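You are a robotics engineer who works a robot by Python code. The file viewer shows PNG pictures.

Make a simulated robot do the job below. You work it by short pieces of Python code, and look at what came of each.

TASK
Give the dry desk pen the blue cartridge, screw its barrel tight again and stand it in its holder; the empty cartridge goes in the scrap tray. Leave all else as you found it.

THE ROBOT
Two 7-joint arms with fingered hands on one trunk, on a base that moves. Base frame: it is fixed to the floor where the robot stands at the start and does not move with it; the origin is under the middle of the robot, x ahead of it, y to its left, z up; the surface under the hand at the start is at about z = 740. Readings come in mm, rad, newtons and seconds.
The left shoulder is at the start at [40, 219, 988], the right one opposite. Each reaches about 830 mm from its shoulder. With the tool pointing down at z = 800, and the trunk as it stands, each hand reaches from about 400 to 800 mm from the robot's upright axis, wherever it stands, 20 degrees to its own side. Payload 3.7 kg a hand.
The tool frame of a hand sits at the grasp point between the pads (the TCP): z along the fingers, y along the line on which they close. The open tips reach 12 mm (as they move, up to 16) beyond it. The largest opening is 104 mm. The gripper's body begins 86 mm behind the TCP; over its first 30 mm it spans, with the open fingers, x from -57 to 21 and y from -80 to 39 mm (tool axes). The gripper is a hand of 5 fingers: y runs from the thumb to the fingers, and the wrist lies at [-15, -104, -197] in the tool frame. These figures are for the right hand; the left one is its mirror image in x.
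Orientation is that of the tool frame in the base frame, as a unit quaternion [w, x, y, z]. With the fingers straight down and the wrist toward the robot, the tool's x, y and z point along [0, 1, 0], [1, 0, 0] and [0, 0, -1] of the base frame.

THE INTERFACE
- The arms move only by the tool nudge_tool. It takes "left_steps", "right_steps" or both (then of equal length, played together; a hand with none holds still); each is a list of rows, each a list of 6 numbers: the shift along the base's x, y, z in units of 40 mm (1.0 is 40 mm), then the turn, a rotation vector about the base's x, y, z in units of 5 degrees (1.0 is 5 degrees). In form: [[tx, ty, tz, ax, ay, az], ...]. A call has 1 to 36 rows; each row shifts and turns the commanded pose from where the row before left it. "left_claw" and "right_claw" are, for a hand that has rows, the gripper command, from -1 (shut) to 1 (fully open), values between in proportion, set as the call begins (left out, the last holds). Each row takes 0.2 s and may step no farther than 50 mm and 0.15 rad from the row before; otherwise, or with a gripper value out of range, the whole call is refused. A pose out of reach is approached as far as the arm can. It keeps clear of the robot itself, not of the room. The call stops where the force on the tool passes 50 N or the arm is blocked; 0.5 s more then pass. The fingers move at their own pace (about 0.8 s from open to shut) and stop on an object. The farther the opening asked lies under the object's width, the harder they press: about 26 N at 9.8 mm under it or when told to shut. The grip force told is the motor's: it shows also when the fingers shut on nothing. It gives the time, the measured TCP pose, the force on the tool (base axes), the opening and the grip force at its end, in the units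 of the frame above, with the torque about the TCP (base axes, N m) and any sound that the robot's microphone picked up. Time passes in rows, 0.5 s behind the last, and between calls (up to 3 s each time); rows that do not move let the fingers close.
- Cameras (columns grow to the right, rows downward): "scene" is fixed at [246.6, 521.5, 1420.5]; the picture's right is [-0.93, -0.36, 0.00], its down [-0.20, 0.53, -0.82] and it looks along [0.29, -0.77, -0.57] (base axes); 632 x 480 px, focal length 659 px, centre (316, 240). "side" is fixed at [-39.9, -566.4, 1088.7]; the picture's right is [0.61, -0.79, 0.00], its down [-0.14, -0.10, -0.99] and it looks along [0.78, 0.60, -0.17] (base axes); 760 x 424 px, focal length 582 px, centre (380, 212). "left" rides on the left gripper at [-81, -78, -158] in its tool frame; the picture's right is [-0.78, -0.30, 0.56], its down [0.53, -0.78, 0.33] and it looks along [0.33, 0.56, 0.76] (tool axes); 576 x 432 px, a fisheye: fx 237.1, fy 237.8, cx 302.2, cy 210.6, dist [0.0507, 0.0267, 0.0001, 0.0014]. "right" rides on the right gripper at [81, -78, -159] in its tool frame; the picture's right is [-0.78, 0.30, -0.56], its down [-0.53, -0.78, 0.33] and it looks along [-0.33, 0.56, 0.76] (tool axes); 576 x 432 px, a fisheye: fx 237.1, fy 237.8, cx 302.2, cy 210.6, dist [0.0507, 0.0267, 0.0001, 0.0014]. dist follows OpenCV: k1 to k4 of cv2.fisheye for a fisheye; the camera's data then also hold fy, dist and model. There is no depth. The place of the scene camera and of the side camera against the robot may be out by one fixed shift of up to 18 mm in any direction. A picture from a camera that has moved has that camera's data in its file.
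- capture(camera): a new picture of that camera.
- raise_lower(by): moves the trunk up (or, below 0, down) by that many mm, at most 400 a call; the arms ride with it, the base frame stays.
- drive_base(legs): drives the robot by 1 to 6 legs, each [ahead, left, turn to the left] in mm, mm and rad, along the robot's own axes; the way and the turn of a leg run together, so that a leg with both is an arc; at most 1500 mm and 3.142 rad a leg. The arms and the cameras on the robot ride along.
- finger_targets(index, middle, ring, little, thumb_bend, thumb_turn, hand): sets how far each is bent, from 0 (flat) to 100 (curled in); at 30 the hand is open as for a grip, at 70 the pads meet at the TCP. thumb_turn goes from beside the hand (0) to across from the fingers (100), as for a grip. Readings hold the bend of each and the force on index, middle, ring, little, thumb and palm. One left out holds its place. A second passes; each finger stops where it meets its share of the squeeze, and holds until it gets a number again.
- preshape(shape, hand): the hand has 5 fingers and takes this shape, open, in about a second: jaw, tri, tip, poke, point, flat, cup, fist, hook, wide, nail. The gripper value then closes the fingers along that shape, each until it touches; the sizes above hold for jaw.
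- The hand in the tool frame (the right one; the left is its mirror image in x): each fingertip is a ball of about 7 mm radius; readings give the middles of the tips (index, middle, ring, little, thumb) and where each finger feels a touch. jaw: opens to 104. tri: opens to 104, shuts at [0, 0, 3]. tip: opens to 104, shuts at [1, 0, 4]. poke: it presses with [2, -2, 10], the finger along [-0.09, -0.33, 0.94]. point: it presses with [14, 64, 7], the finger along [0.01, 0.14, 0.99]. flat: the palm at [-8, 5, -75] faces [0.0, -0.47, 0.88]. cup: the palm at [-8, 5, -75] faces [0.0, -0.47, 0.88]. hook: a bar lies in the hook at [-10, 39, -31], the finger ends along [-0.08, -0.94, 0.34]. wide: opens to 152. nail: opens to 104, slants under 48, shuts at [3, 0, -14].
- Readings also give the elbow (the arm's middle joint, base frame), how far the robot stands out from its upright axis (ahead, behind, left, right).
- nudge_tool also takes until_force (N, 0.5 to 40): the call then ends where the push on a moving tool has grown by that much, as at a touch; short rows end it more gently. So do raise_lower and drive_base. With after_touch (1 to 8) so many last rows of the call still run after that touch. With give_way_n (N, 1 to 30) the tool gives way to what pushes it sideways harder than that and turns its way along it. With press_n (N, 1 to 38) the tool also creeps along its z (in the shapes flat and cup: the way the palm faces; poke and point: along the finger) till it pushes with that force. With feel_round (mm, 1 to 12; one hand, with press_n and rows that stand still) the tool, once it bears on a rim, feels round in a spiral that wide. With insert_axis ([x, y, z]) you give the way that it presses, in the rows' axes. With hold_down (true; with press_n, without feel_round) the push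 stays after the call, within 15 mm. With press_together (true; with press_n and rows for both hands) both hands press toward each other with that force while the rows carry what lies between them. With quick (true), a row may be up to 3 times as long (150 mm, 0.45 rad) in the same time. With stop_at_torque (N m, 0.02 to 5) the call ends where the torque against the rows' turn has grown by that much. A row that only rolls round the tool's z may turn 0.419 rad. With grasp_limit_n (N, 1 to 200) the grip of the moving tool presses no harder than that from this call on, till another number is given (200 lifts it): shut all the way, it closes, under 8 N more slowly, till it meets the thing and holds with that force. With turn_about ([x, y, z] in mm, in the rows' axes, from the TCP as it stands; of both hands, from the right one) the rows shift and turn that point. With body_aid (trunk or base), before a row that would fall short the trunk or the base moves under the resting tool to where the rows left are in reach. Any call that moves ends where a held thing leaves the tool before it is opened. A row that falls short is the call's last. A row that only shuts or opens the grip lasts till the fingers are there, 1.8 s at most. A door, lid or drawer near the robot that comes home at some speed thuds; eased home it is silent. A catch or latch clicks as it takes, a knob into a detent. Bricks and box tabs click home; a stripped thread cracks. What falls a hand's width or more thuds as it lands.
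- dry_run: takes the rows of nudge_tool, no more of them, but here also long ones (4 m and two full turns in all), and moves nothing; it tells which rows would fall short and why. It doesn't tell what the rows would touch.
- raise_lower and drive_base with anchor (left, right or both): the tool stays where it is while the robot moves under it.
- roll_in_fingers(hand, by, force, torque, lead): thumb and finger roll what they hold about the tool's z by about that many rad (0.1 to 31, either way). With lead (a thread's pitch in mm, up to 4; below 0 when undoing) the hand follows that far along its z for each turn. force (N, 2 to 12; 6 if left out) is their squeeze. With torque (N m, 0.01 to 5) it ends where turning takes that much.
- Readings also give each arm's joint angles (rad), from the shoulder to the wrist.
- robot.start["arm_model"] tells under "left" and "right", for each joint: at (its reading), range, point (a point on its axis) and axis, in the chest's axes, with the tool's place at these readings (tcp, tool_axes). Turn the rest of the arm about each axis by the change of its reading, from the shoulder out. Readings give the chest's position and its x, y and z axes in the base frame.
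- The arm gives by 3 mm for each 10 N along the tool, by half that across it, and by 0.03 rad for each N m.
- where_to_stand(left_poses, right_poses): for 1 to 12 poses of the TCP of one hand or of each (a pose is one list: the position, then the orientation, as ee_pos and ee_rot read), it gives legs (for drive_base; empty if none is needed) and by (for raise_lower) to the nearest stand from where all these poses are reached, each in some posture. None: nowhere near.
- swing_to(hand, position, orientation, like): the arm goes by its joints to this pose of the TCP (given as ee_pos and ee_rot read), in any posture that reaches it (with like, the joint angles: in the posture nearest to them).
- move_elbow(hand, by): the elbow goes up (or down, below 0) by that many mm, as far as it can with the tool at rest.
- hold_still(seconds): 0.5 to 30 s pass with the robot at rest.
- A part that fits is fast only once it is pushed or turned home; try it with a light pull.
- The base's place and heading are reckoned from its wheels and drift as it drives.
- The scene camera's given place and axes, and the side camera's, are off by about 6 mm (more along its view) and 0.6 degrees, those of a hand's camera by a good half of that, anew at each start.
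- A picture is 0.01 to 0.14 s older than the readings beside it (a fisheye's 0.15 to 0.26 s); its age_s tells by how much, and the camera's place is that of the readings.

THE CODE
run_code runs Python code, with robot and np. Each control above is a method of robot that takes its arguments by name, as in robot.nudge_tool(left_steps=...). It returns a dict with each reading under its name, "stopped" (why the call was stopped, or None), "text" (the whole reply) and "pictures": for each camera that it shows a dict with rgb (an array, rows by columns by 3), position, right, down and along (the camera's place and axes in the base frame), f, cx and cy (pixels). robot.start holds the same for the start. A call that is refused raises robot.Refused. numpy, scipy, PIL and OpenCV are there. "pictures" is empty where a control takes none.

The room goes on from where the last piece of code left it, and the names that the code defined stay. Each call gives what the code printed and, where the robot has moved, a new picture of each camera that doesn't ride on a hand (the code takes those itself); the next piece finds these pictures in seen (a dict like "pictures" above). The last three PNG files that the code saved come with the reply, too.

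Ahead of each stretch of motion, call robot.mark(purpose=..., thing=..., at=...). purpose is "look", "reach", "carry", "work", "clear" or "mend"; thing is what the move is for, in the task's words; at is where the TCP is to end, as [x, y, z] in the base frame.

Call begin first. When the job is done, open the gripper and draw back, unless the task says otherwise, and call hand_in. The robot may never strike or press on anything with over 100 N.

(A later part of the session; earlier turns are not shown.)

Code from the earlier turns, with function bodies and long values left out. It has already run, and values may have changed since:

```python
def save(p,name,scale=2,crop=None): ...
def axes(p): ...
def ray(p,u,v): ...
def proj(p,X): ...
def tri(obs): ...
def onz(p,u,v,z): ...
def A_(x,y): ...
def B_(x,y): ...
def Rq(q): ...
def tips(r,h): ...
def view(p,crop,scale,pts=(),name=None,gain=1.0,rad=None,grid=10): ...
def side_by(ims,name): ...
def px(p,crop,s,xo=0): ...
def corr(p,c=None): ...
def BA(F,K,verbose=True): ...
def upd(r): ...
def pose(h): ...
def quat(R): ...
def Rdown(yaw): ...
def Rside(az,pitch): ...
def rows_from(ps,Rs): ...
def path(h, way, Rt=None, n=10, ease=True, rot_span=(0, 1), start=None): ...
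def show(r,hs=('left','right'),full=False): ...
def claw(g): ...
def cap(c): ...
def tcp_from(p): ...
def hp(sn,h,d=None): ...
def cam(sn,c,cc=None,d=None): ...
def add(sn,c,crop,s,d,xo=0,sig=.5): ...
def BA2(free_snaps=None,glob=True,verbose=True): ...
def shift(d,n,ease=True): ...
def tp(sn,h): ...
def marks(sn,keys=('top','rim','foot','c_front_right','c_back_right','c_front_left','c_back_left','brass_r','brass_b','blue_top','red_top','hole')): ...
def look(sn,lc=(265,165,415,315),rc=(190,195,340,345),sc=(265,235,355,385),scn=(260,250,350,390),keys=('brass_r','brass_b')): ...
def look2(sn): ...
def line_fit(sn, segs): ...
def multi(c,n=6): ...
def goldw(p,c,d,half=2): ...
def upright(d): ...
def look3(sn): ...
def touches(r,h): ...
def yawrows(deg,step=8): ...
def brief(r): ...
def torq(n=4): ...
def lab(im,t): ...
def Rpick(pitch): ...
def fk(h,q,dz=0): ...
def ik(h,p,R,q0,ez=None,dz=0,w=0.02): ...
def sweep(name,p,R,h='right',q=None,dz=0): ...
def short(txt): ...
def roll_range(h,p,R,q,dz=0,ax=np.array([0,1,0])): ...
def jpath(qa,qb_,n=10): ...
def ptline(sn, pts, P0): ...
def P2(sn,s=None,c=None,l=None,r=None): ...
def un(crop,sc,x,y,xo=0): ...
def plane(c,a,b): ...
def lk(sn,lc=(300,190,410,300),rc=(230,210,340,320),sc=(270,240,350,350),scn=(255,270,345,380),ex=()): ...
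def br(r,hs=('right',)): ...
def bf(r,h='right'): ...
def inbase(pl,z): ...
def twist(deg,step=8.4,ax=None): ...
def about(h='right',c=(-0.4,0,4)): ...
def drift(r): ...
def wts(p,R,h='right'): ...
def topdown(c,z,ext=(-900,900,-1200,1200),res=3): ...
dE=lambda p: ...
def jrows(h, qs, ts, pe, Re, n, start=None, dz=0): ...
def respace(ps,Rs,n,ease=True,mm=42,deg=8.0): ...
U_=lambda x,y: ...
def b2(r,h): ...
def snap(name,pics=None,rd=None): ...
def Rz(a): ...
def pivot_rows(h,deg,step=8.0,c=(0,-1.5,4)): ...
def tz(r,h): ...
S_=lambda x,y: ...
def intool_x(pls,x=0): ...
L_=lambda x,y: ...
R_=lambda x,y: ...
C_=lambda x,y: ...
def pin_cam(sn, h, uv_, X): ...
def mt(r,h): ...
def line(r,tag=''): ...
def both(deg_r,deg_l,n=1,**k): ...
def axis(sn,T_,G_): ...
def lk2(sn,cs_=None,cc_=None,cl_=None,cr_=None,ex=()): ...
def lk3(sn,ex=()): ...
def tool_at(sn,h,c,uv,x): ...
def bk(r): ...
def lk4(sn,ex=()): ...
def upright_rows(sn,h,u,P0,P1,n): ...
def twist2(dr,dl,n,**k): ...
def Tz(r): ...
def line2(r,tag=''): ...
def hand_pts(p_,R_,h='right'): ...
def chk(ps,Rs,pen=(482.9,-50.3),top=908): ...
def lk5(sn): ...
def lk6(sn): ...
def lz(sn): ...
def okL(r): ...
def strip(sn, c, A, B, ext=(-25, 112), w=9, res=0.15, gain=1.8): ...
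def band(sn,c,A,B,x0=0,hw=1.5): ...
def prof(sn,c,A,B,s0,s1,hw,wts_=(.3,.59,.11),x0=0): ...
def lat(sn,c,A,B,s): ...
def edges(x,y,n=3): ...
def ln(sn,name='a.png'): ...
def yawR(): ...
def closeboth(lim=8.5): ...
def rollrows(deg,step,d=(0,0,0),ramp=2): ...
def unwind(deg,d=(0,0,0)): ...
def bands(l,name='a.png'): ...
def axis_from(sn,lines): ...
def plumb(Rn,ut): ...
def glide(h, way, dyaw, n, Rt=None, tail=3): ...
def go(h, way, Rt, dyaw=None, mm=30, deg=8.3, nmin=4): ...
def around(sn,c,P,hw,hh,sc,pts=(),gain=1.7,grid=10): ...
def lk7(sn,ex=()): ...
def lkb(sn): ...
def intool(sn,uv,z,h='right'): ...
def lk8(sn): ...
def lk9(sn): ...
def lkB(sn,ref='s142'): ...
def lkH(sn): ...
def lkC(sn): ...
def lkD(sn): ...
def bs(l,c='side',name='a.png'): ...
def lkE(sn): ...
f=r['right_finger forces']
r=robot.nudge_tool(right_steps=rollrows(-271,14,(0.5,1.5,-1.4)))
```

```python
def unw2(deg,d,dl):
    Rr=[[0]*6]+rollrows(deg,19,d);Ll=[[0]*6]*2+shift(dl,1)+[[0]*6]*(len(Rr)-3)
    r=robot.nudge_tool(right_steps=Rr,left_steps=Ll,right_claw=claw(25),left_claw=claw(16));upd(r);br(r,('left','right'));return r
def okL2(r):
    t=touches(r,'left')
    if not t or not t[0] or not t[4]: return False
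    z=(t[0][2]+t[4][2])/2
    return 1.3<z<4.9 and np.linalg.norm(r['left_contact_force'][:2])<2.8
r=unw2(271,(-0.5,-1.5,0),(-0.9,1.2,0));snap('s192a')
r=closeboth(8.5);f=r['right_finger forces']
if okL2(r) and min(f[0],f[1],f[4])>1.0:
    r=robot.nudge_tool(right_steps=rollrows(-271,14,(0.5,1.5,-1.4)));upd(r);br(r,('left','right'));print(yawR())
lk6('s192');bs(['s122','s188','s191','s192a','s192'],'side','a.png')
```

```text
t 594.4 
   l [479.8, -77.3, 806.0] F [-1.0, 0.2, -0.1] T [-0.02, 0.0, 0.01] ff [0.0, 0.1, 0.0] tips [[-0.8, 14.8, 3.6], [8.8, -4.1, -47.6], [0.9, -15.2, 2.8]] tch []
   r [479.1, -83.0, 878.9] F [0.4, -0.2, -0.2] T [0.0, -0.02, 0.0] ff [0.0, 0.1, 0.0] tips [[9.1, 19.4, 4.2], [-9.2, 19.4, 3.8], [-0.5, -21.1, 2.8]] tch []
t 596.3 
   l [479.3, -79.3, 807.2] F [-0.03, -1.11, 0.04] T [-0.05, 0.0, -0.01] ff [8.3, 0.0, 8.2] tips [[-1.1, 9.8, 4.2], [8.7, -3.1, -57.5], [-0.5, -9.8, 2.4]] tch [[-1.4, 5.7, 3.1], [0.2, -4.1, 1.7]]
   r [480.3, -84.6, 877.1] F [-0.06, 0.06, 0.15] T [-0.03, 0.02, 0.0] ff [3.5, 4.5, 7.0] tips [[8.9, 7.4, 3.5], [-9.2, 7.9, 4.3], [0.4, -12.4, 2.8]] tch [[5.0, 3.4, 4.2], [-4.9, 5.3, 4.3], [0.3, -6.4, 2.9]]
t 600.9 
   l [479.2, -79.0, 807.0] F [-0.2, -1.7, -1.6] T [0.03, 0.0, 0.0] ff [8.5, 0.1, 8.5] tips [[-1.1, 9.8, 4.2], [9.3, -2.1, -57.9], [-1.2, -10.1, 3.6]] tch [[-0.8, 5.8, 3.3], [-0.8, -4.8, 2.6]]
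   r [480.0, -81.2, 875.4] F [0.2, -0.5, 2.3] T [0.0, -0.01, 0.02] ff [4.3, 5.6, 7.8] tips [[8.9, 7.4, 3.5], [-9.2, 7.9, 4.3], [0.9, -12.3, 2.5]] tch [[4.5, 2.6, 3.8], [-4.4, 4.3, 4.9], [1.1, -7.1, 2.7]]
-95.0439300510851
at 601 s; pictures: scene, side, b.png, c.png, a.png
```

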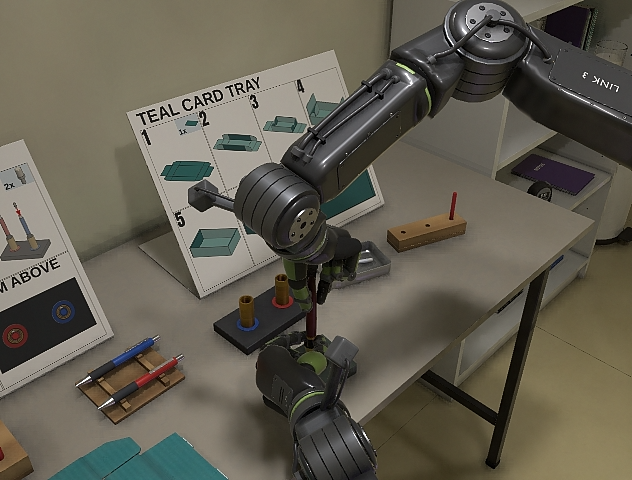

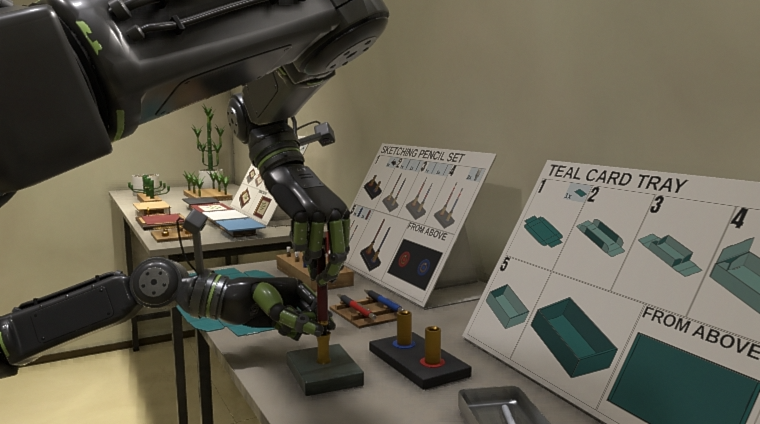

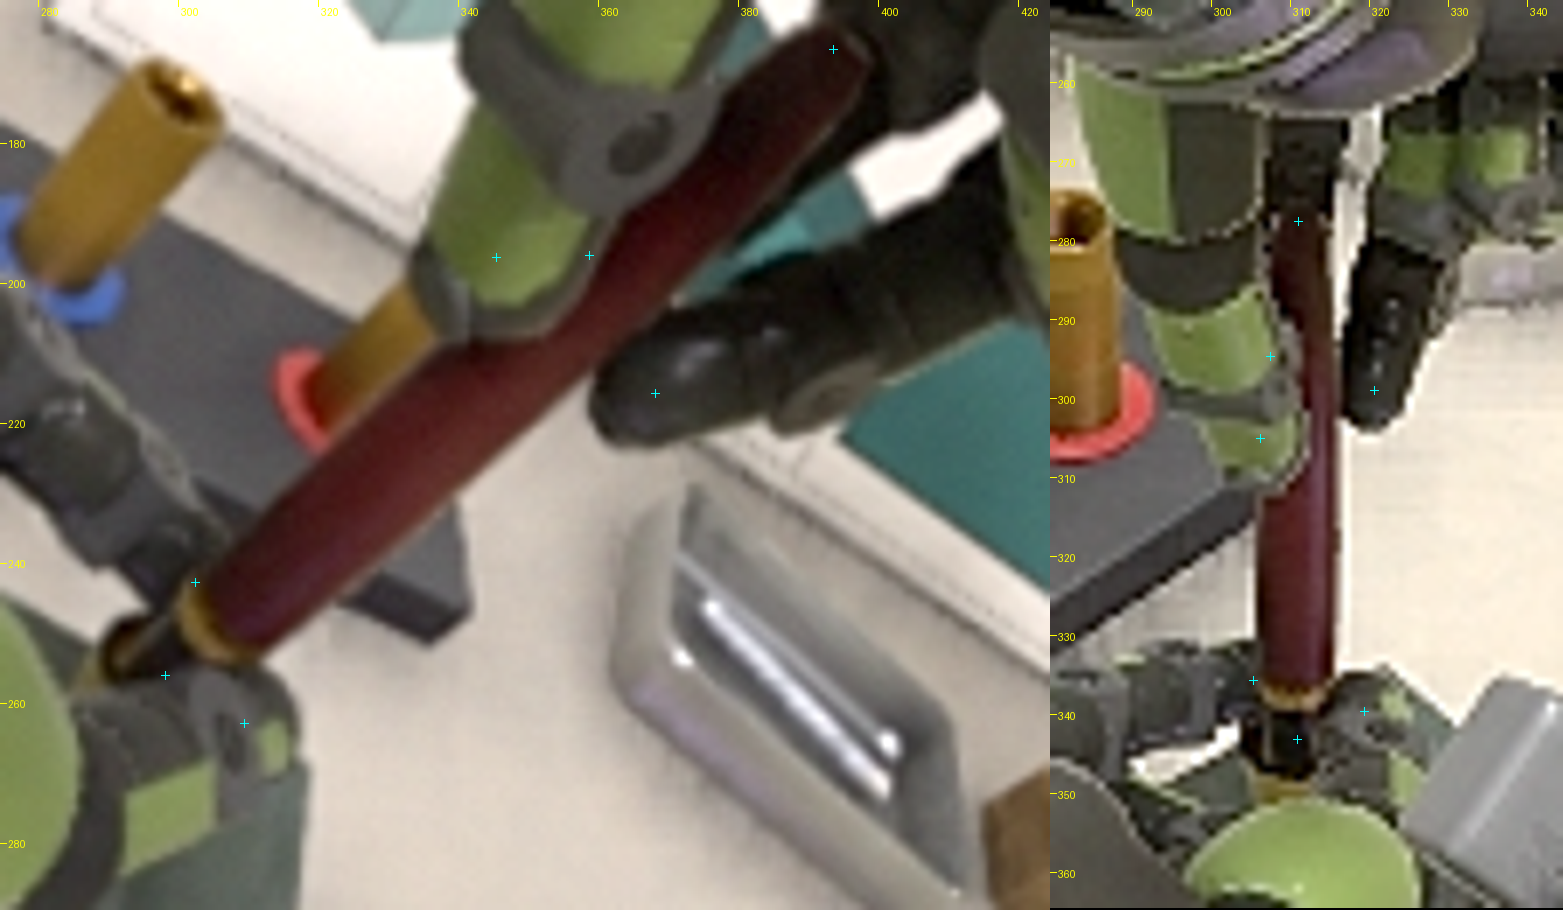

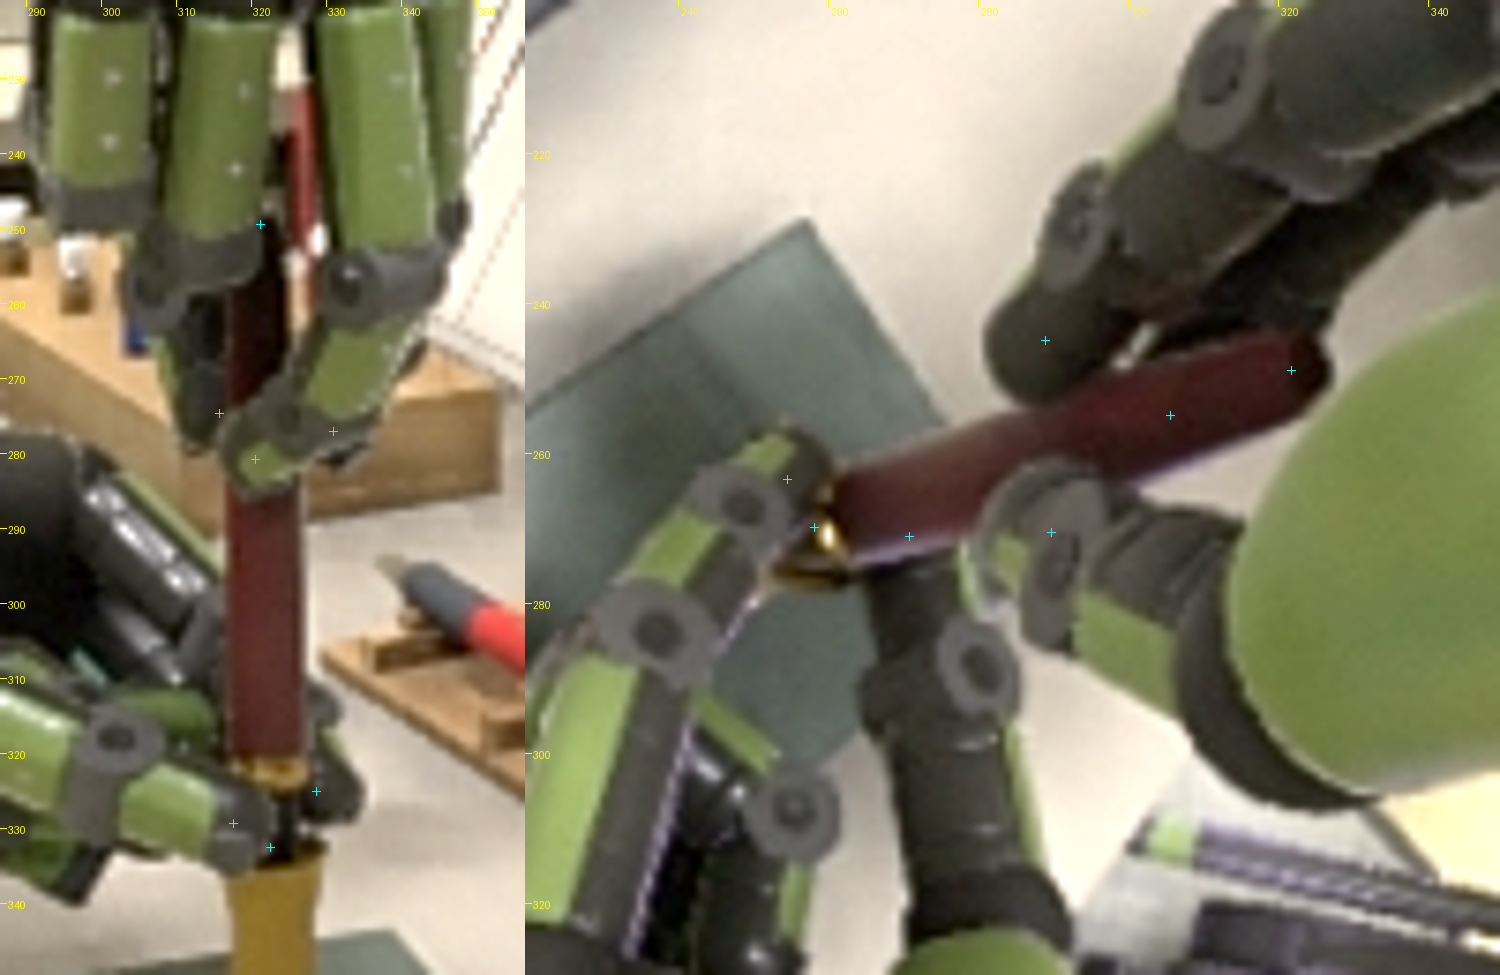

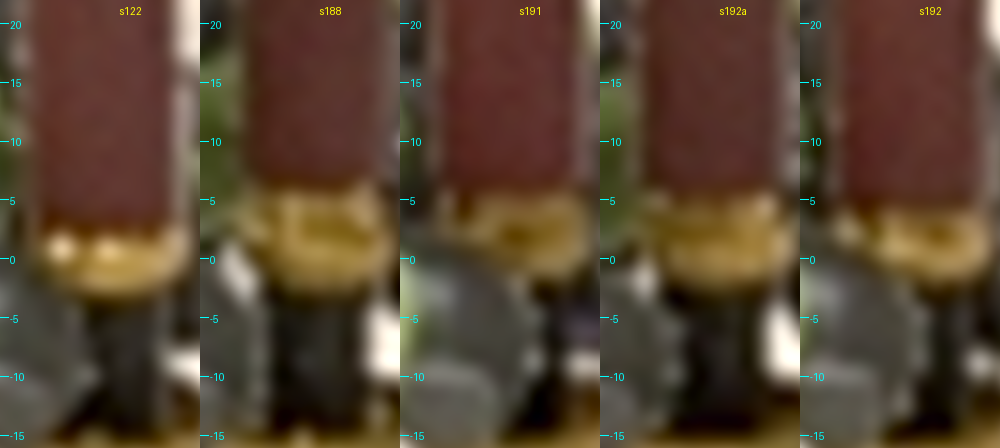

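```python
r=unw2(271,(-0.5,-1.5,0.8),(0,0,0));snap('s193a')
r=closeboth(9);f=r['right_finger forces']
if okL2(r) and min(f[0],f[1],f[4])>1.0:
    r=robot.nudge_tool(right_steps=rollrows(-271,13,(0.5,1.5,-1.2)),stop_at_torque=0.04);upd(r);br(r,('left','right'));print(yawR())
lk6('s193');bs(['s122','s188','s192a','s193a','s193'],'side','a.png')
```

```text
t 605.5 
   l [479.3, -78.9, 807.6] F [0.1, -0.1, 0.4] T [0.02, 0.01, 0.03] ff [0.1, 0.0, 0.0] tips [[0.1, 15.9, 3.9], [7.9, -3.4, -48.1], [0.8, -16.3, 2.8]] tch []
   r [480.7, -83.0, 877.7] F [-0.3, -0.5, 0.2] T [0.01, -0.03, -0.01] ff [0.0, 0.1, 0.1] tips [[9.3, 18.7, 4.4], [-8.2, 19.8, 3.7], [-0.1, -20.3, 3.6]] tch []
t 607.9 
   l [479.7, -79.1, 807.3] F [1.57, -1.37, 0.04] T [0.01, -0.04, -0.01] ff [9.2, 0.1, 7.9] tips [[-1.2, 9.4, 5.0], [7.8, -2.0, -59.5], [-0.1, -10.8, 1.9]] tch [[-0.8, 5.0, 2.7], [-0.3, -6.5, 2.2]]
   r [481.0, -83.3, 877.4] F [-0.07, -0.32, 0.07] T [-0.02, 0.02, 0.0] ff [2.3, 6.7, 6.8] tips [[8.2, 3.3, 2.6], [-7.4, 11.1, 2.9], [0.9, -10.3, 1.8]] tch [[3.1, 1.9, 3.0], [-7.1, 6.9, 4.0], [-2.2, -4.8, 3.3]]
t 612.8 
   l [479.4, -79.1, 807.2] F [1.6, -2.5, -0.4] T [-0.02, 0.01, -0.01] ff [9.5, 0.0, 8.1] tips [[-1.7, 8.0, 4.9], [7.8, -2.0, -59.5], [0.2, -10.7, 2.6]] tch [[-0.6, 3.3, 2.2], [-0.2, -6.4, 1.6]]
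   r [479.1, -80.5, 876.1] F [0.2, 0.3, 2.0] T [0.02, 0.02, 0.04] ff [0.4, 7.5, 8.3] tips [[8.2, 3.3, 2.6], [-9.3, 11.3, 3.9], [-0.6, -9.7, 2.0]] tch [[1.4, 1.4, 3.5], [-8.3, 6.9, 4.1], [-2.4, -5.3, 2.3]]
-95.1585077952836
at 613 s; pictures: scene, side, b.png, c.png, a.png
```

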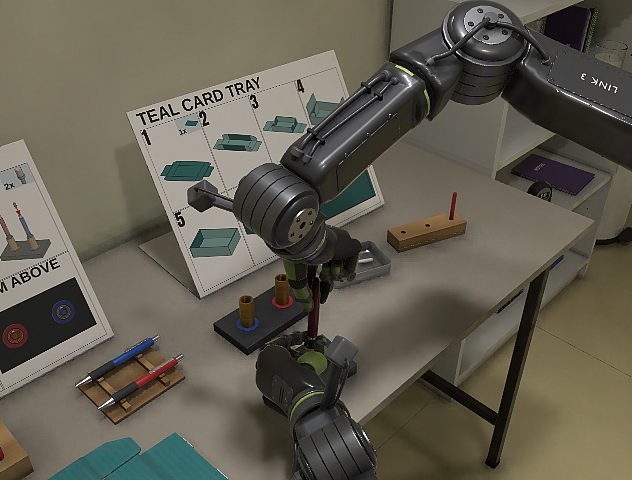

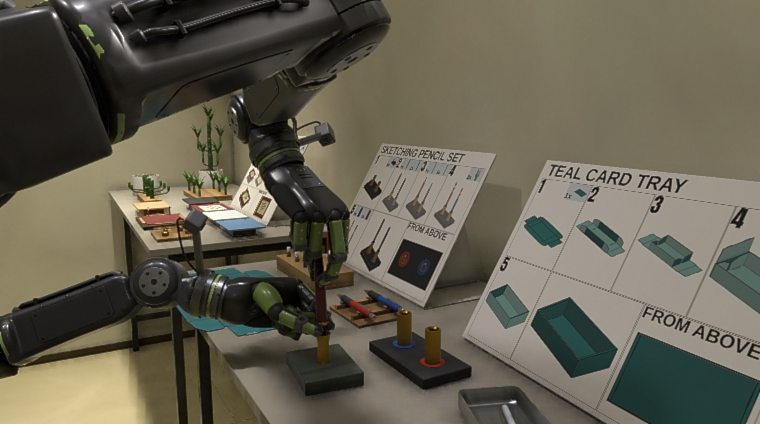

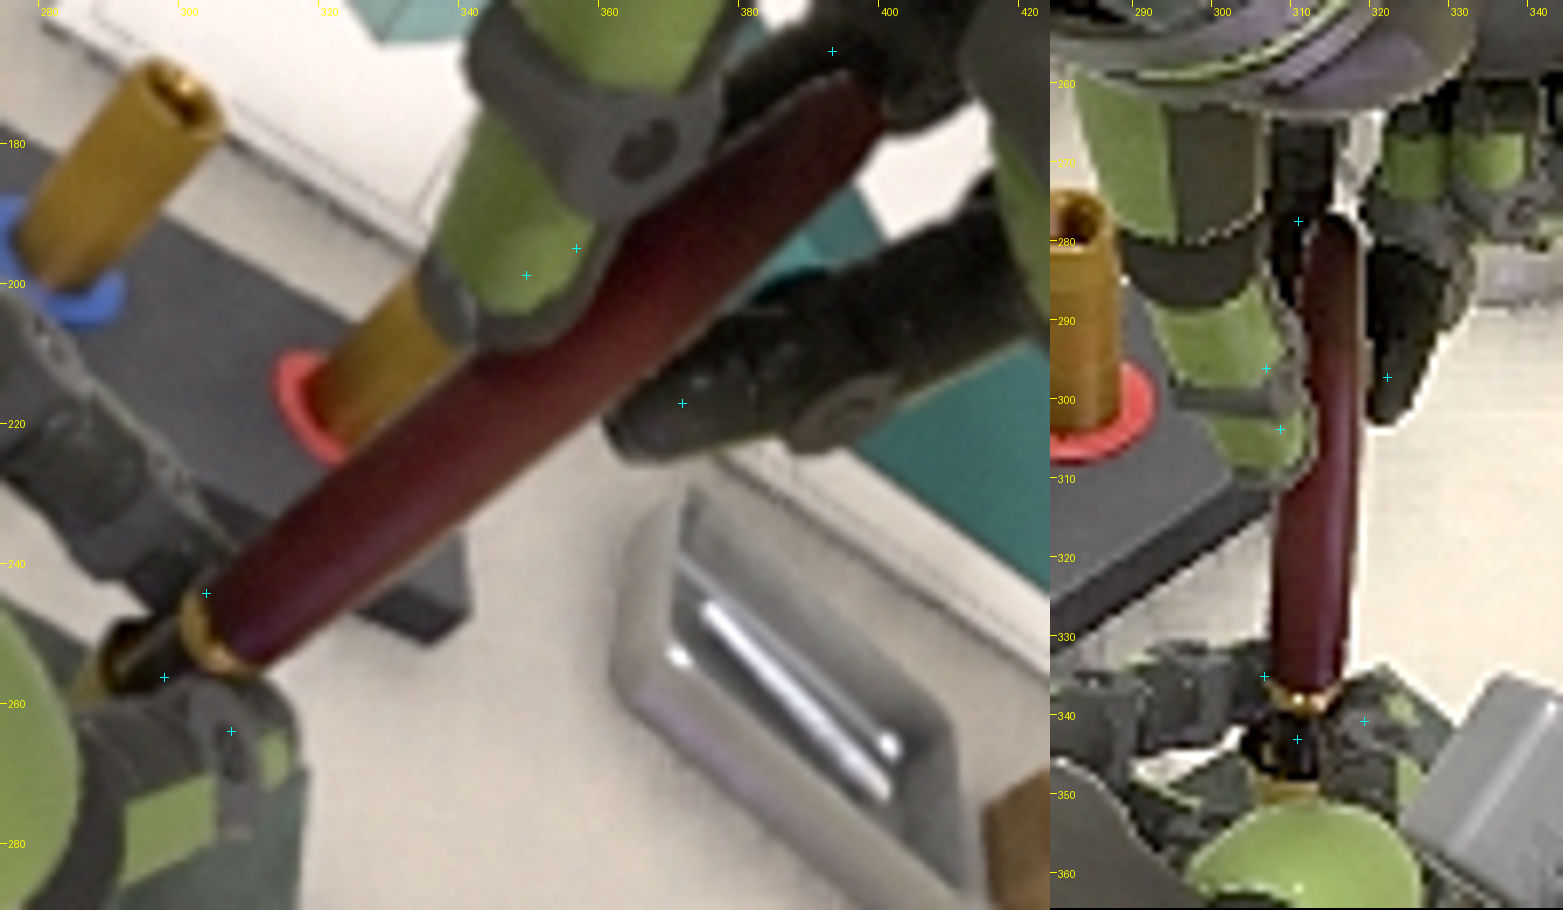

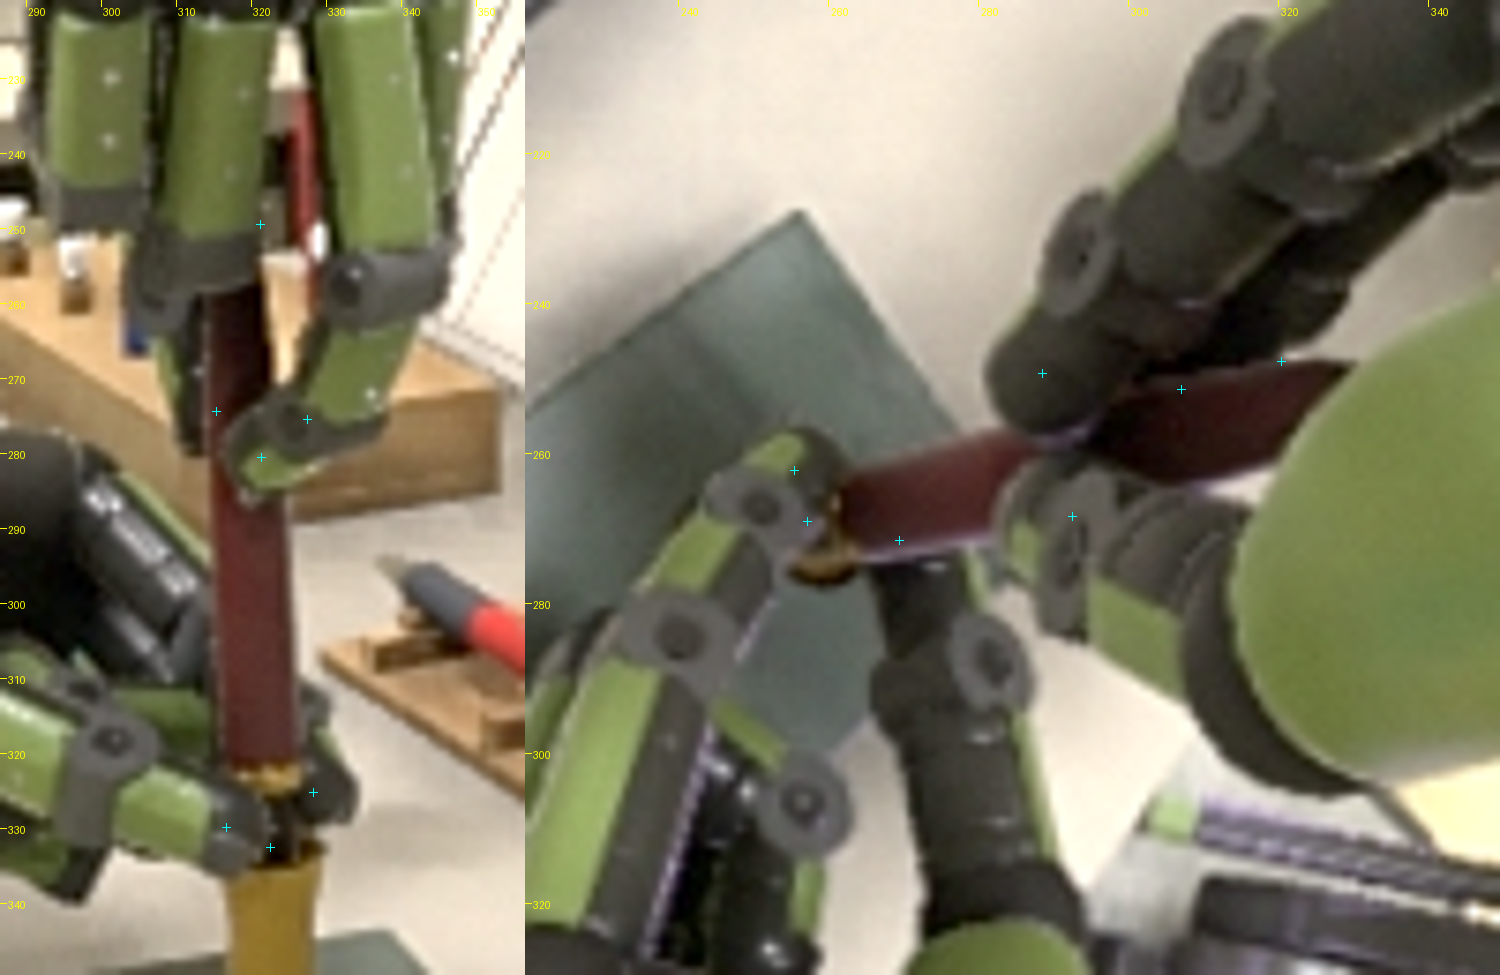

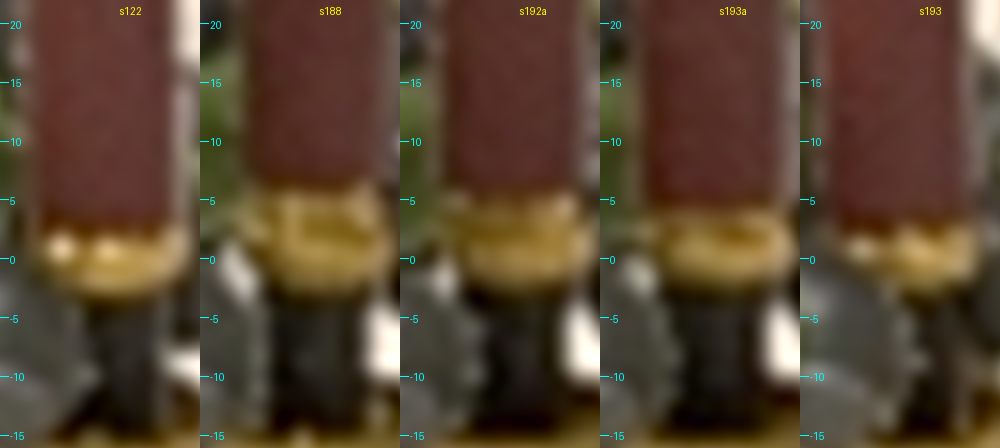

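```python
r=unw2(271,(-0.3,-1.0,0.8),(0,1.1,0));print(yawR())
lk6('s194');bs(['s122','s192a','s193a','s194'],'side','a.png')
```

```text
t 617.7 
   l [480.1, -78.2, 806.2] F [0.3, 0.3, 0.2] T [0.01, -0.02, -0.02] ff [0.0, 0.0, 0.0] tips [[0.4, 14.9, 4.3], [8.8, -3.1, -47.2], [-0.5, -16.0, 2.1]] tch []
   r [480.2, -81.9, 878.6] F [-0.6, -0.5, 0.7] T [0.05, -0.01, 0.03] ff [0.1, 0.1, 0.0] tips [[9.3, 18.9, 4.1], [-8.8, 19.3, 4.1], [0.6, -19.6, 2.9]] tch []
176.4352019541493
at 618 s; pictures: scene, side, b.png, c.png, a.png
```

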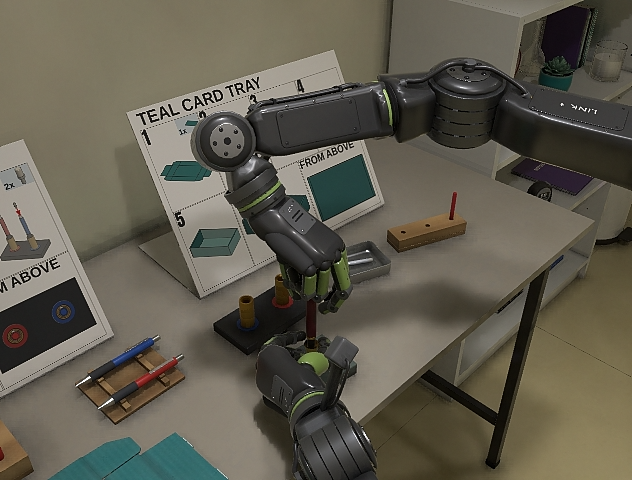

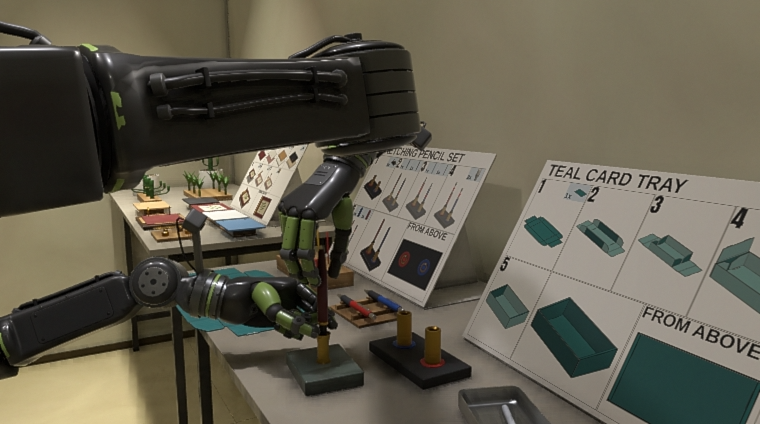

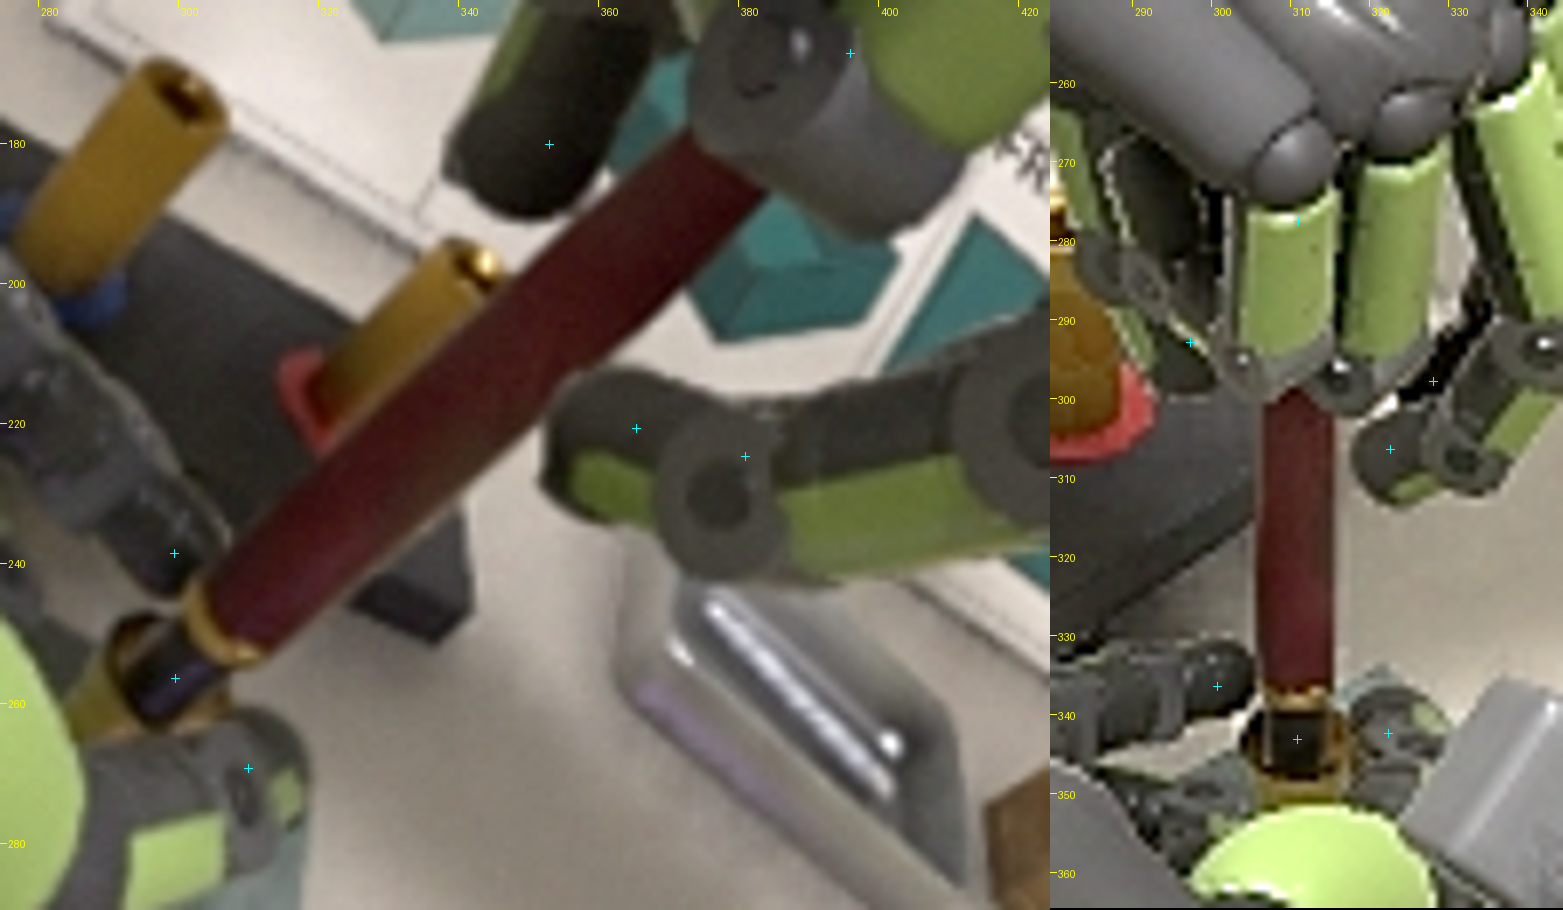

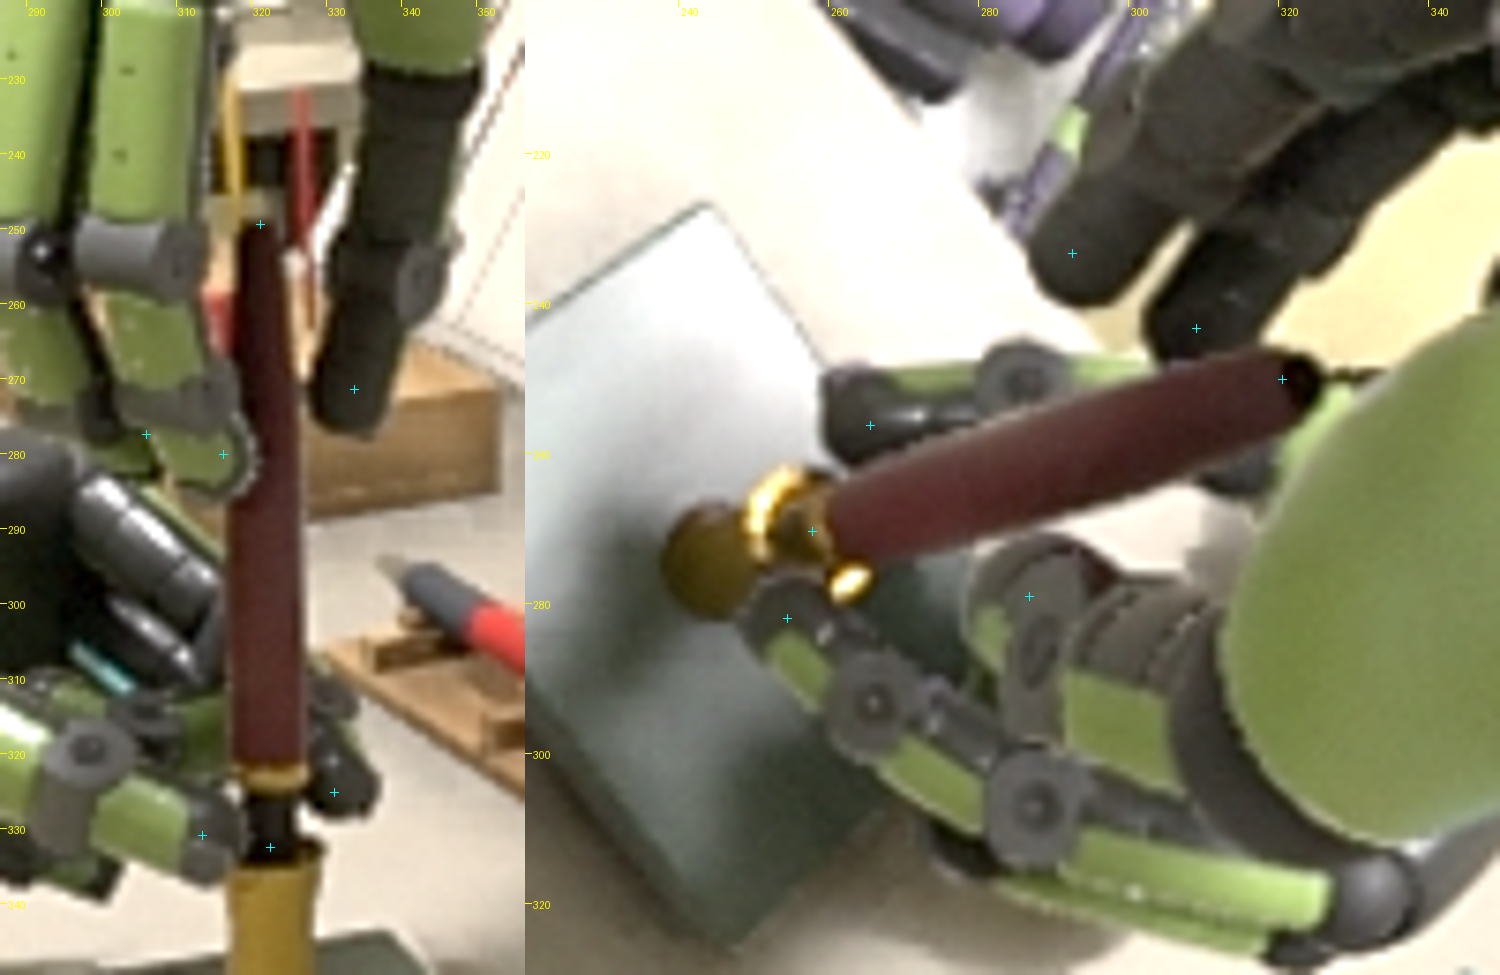

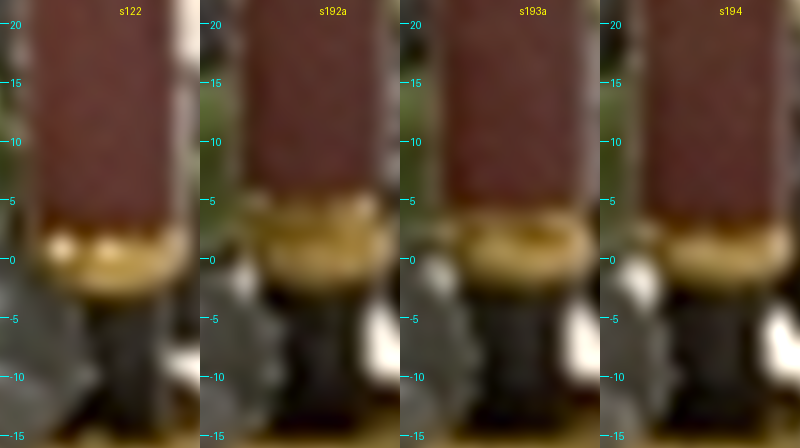

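```python
r=closeboth(9);f=r['right_finger forces']
if okL2(r) and min(f[0],f[1],f[4])>1.0:
    r=robot.nudge_tool(right_steps=rollrows(-110,8,(0.2,0.6,-0.3)),stop_at_torque=0.04);upd(r);br(r,('left','right'));print(yawR())
lk6('s195');bs(['s122','s193a','s194','s195'],'side','a.png')
```

```text
t 619.4 
   l [480.2, -78.8, 807.4] F [0.71, -1.24, -0.11] T [0.0, 0.0, 0.07] ff [8.8, 0.0, 7.6] tips [[-1.2, 8.7, 4.4], [8.1, -3.1, -55.7], [0.5, -10.7, 2.0]] tch [[-0.6, 4.3, 3.3], [0.3, -5.1, 1.6]]
   r [480.5, -82.3, 878.2] F [-0.4, 0.32, 0.07] T [0.02, 0.0, 0.02] ff [2.4, 3.9, 5.5] tips [[8.4, 7.0, 3.5], [-8.9, 6.2, 3.9], [0.3, -13.3, 1.7]] tch [[5.5, 3.8, 4.2], [-5.1, 2.8, 3.3], [-1.0, -6.2, 3.9]]
t 622.9 
   l [479.6, -79.7, 806.7] F [0.8, -2.6, 0.3] T [0.04, 0.01, 0.01] ff [8.8, 0.0, 8.1] tips [[-1.2, 8.7, 4.4], [8.1, -1.4, -59.5], [0.5, -10.7, 2.0]] tch [[-1.8, 5.3, 2.9], [-0.2, -6.1, 1.7]]
   r [480.2, -84.4, 877.9] F [-0.7, 0.8, -2.2] T [0.01, -0.03, -0.03] ff [3.2, 4.0, 5.0] tips [[8.4, 7.0, 3.5], [-8.9, 6.2, 3.9], [-1.2, -12.9, 3.4]] tch [[4.8, 4.1, 5.5], [-5.4, 3.1, 5.6], [-0.5, -8.0, 3.5]]
65.87562543621418
at 623 s; pictures: scene, side, b.png, c.png, a.png
```

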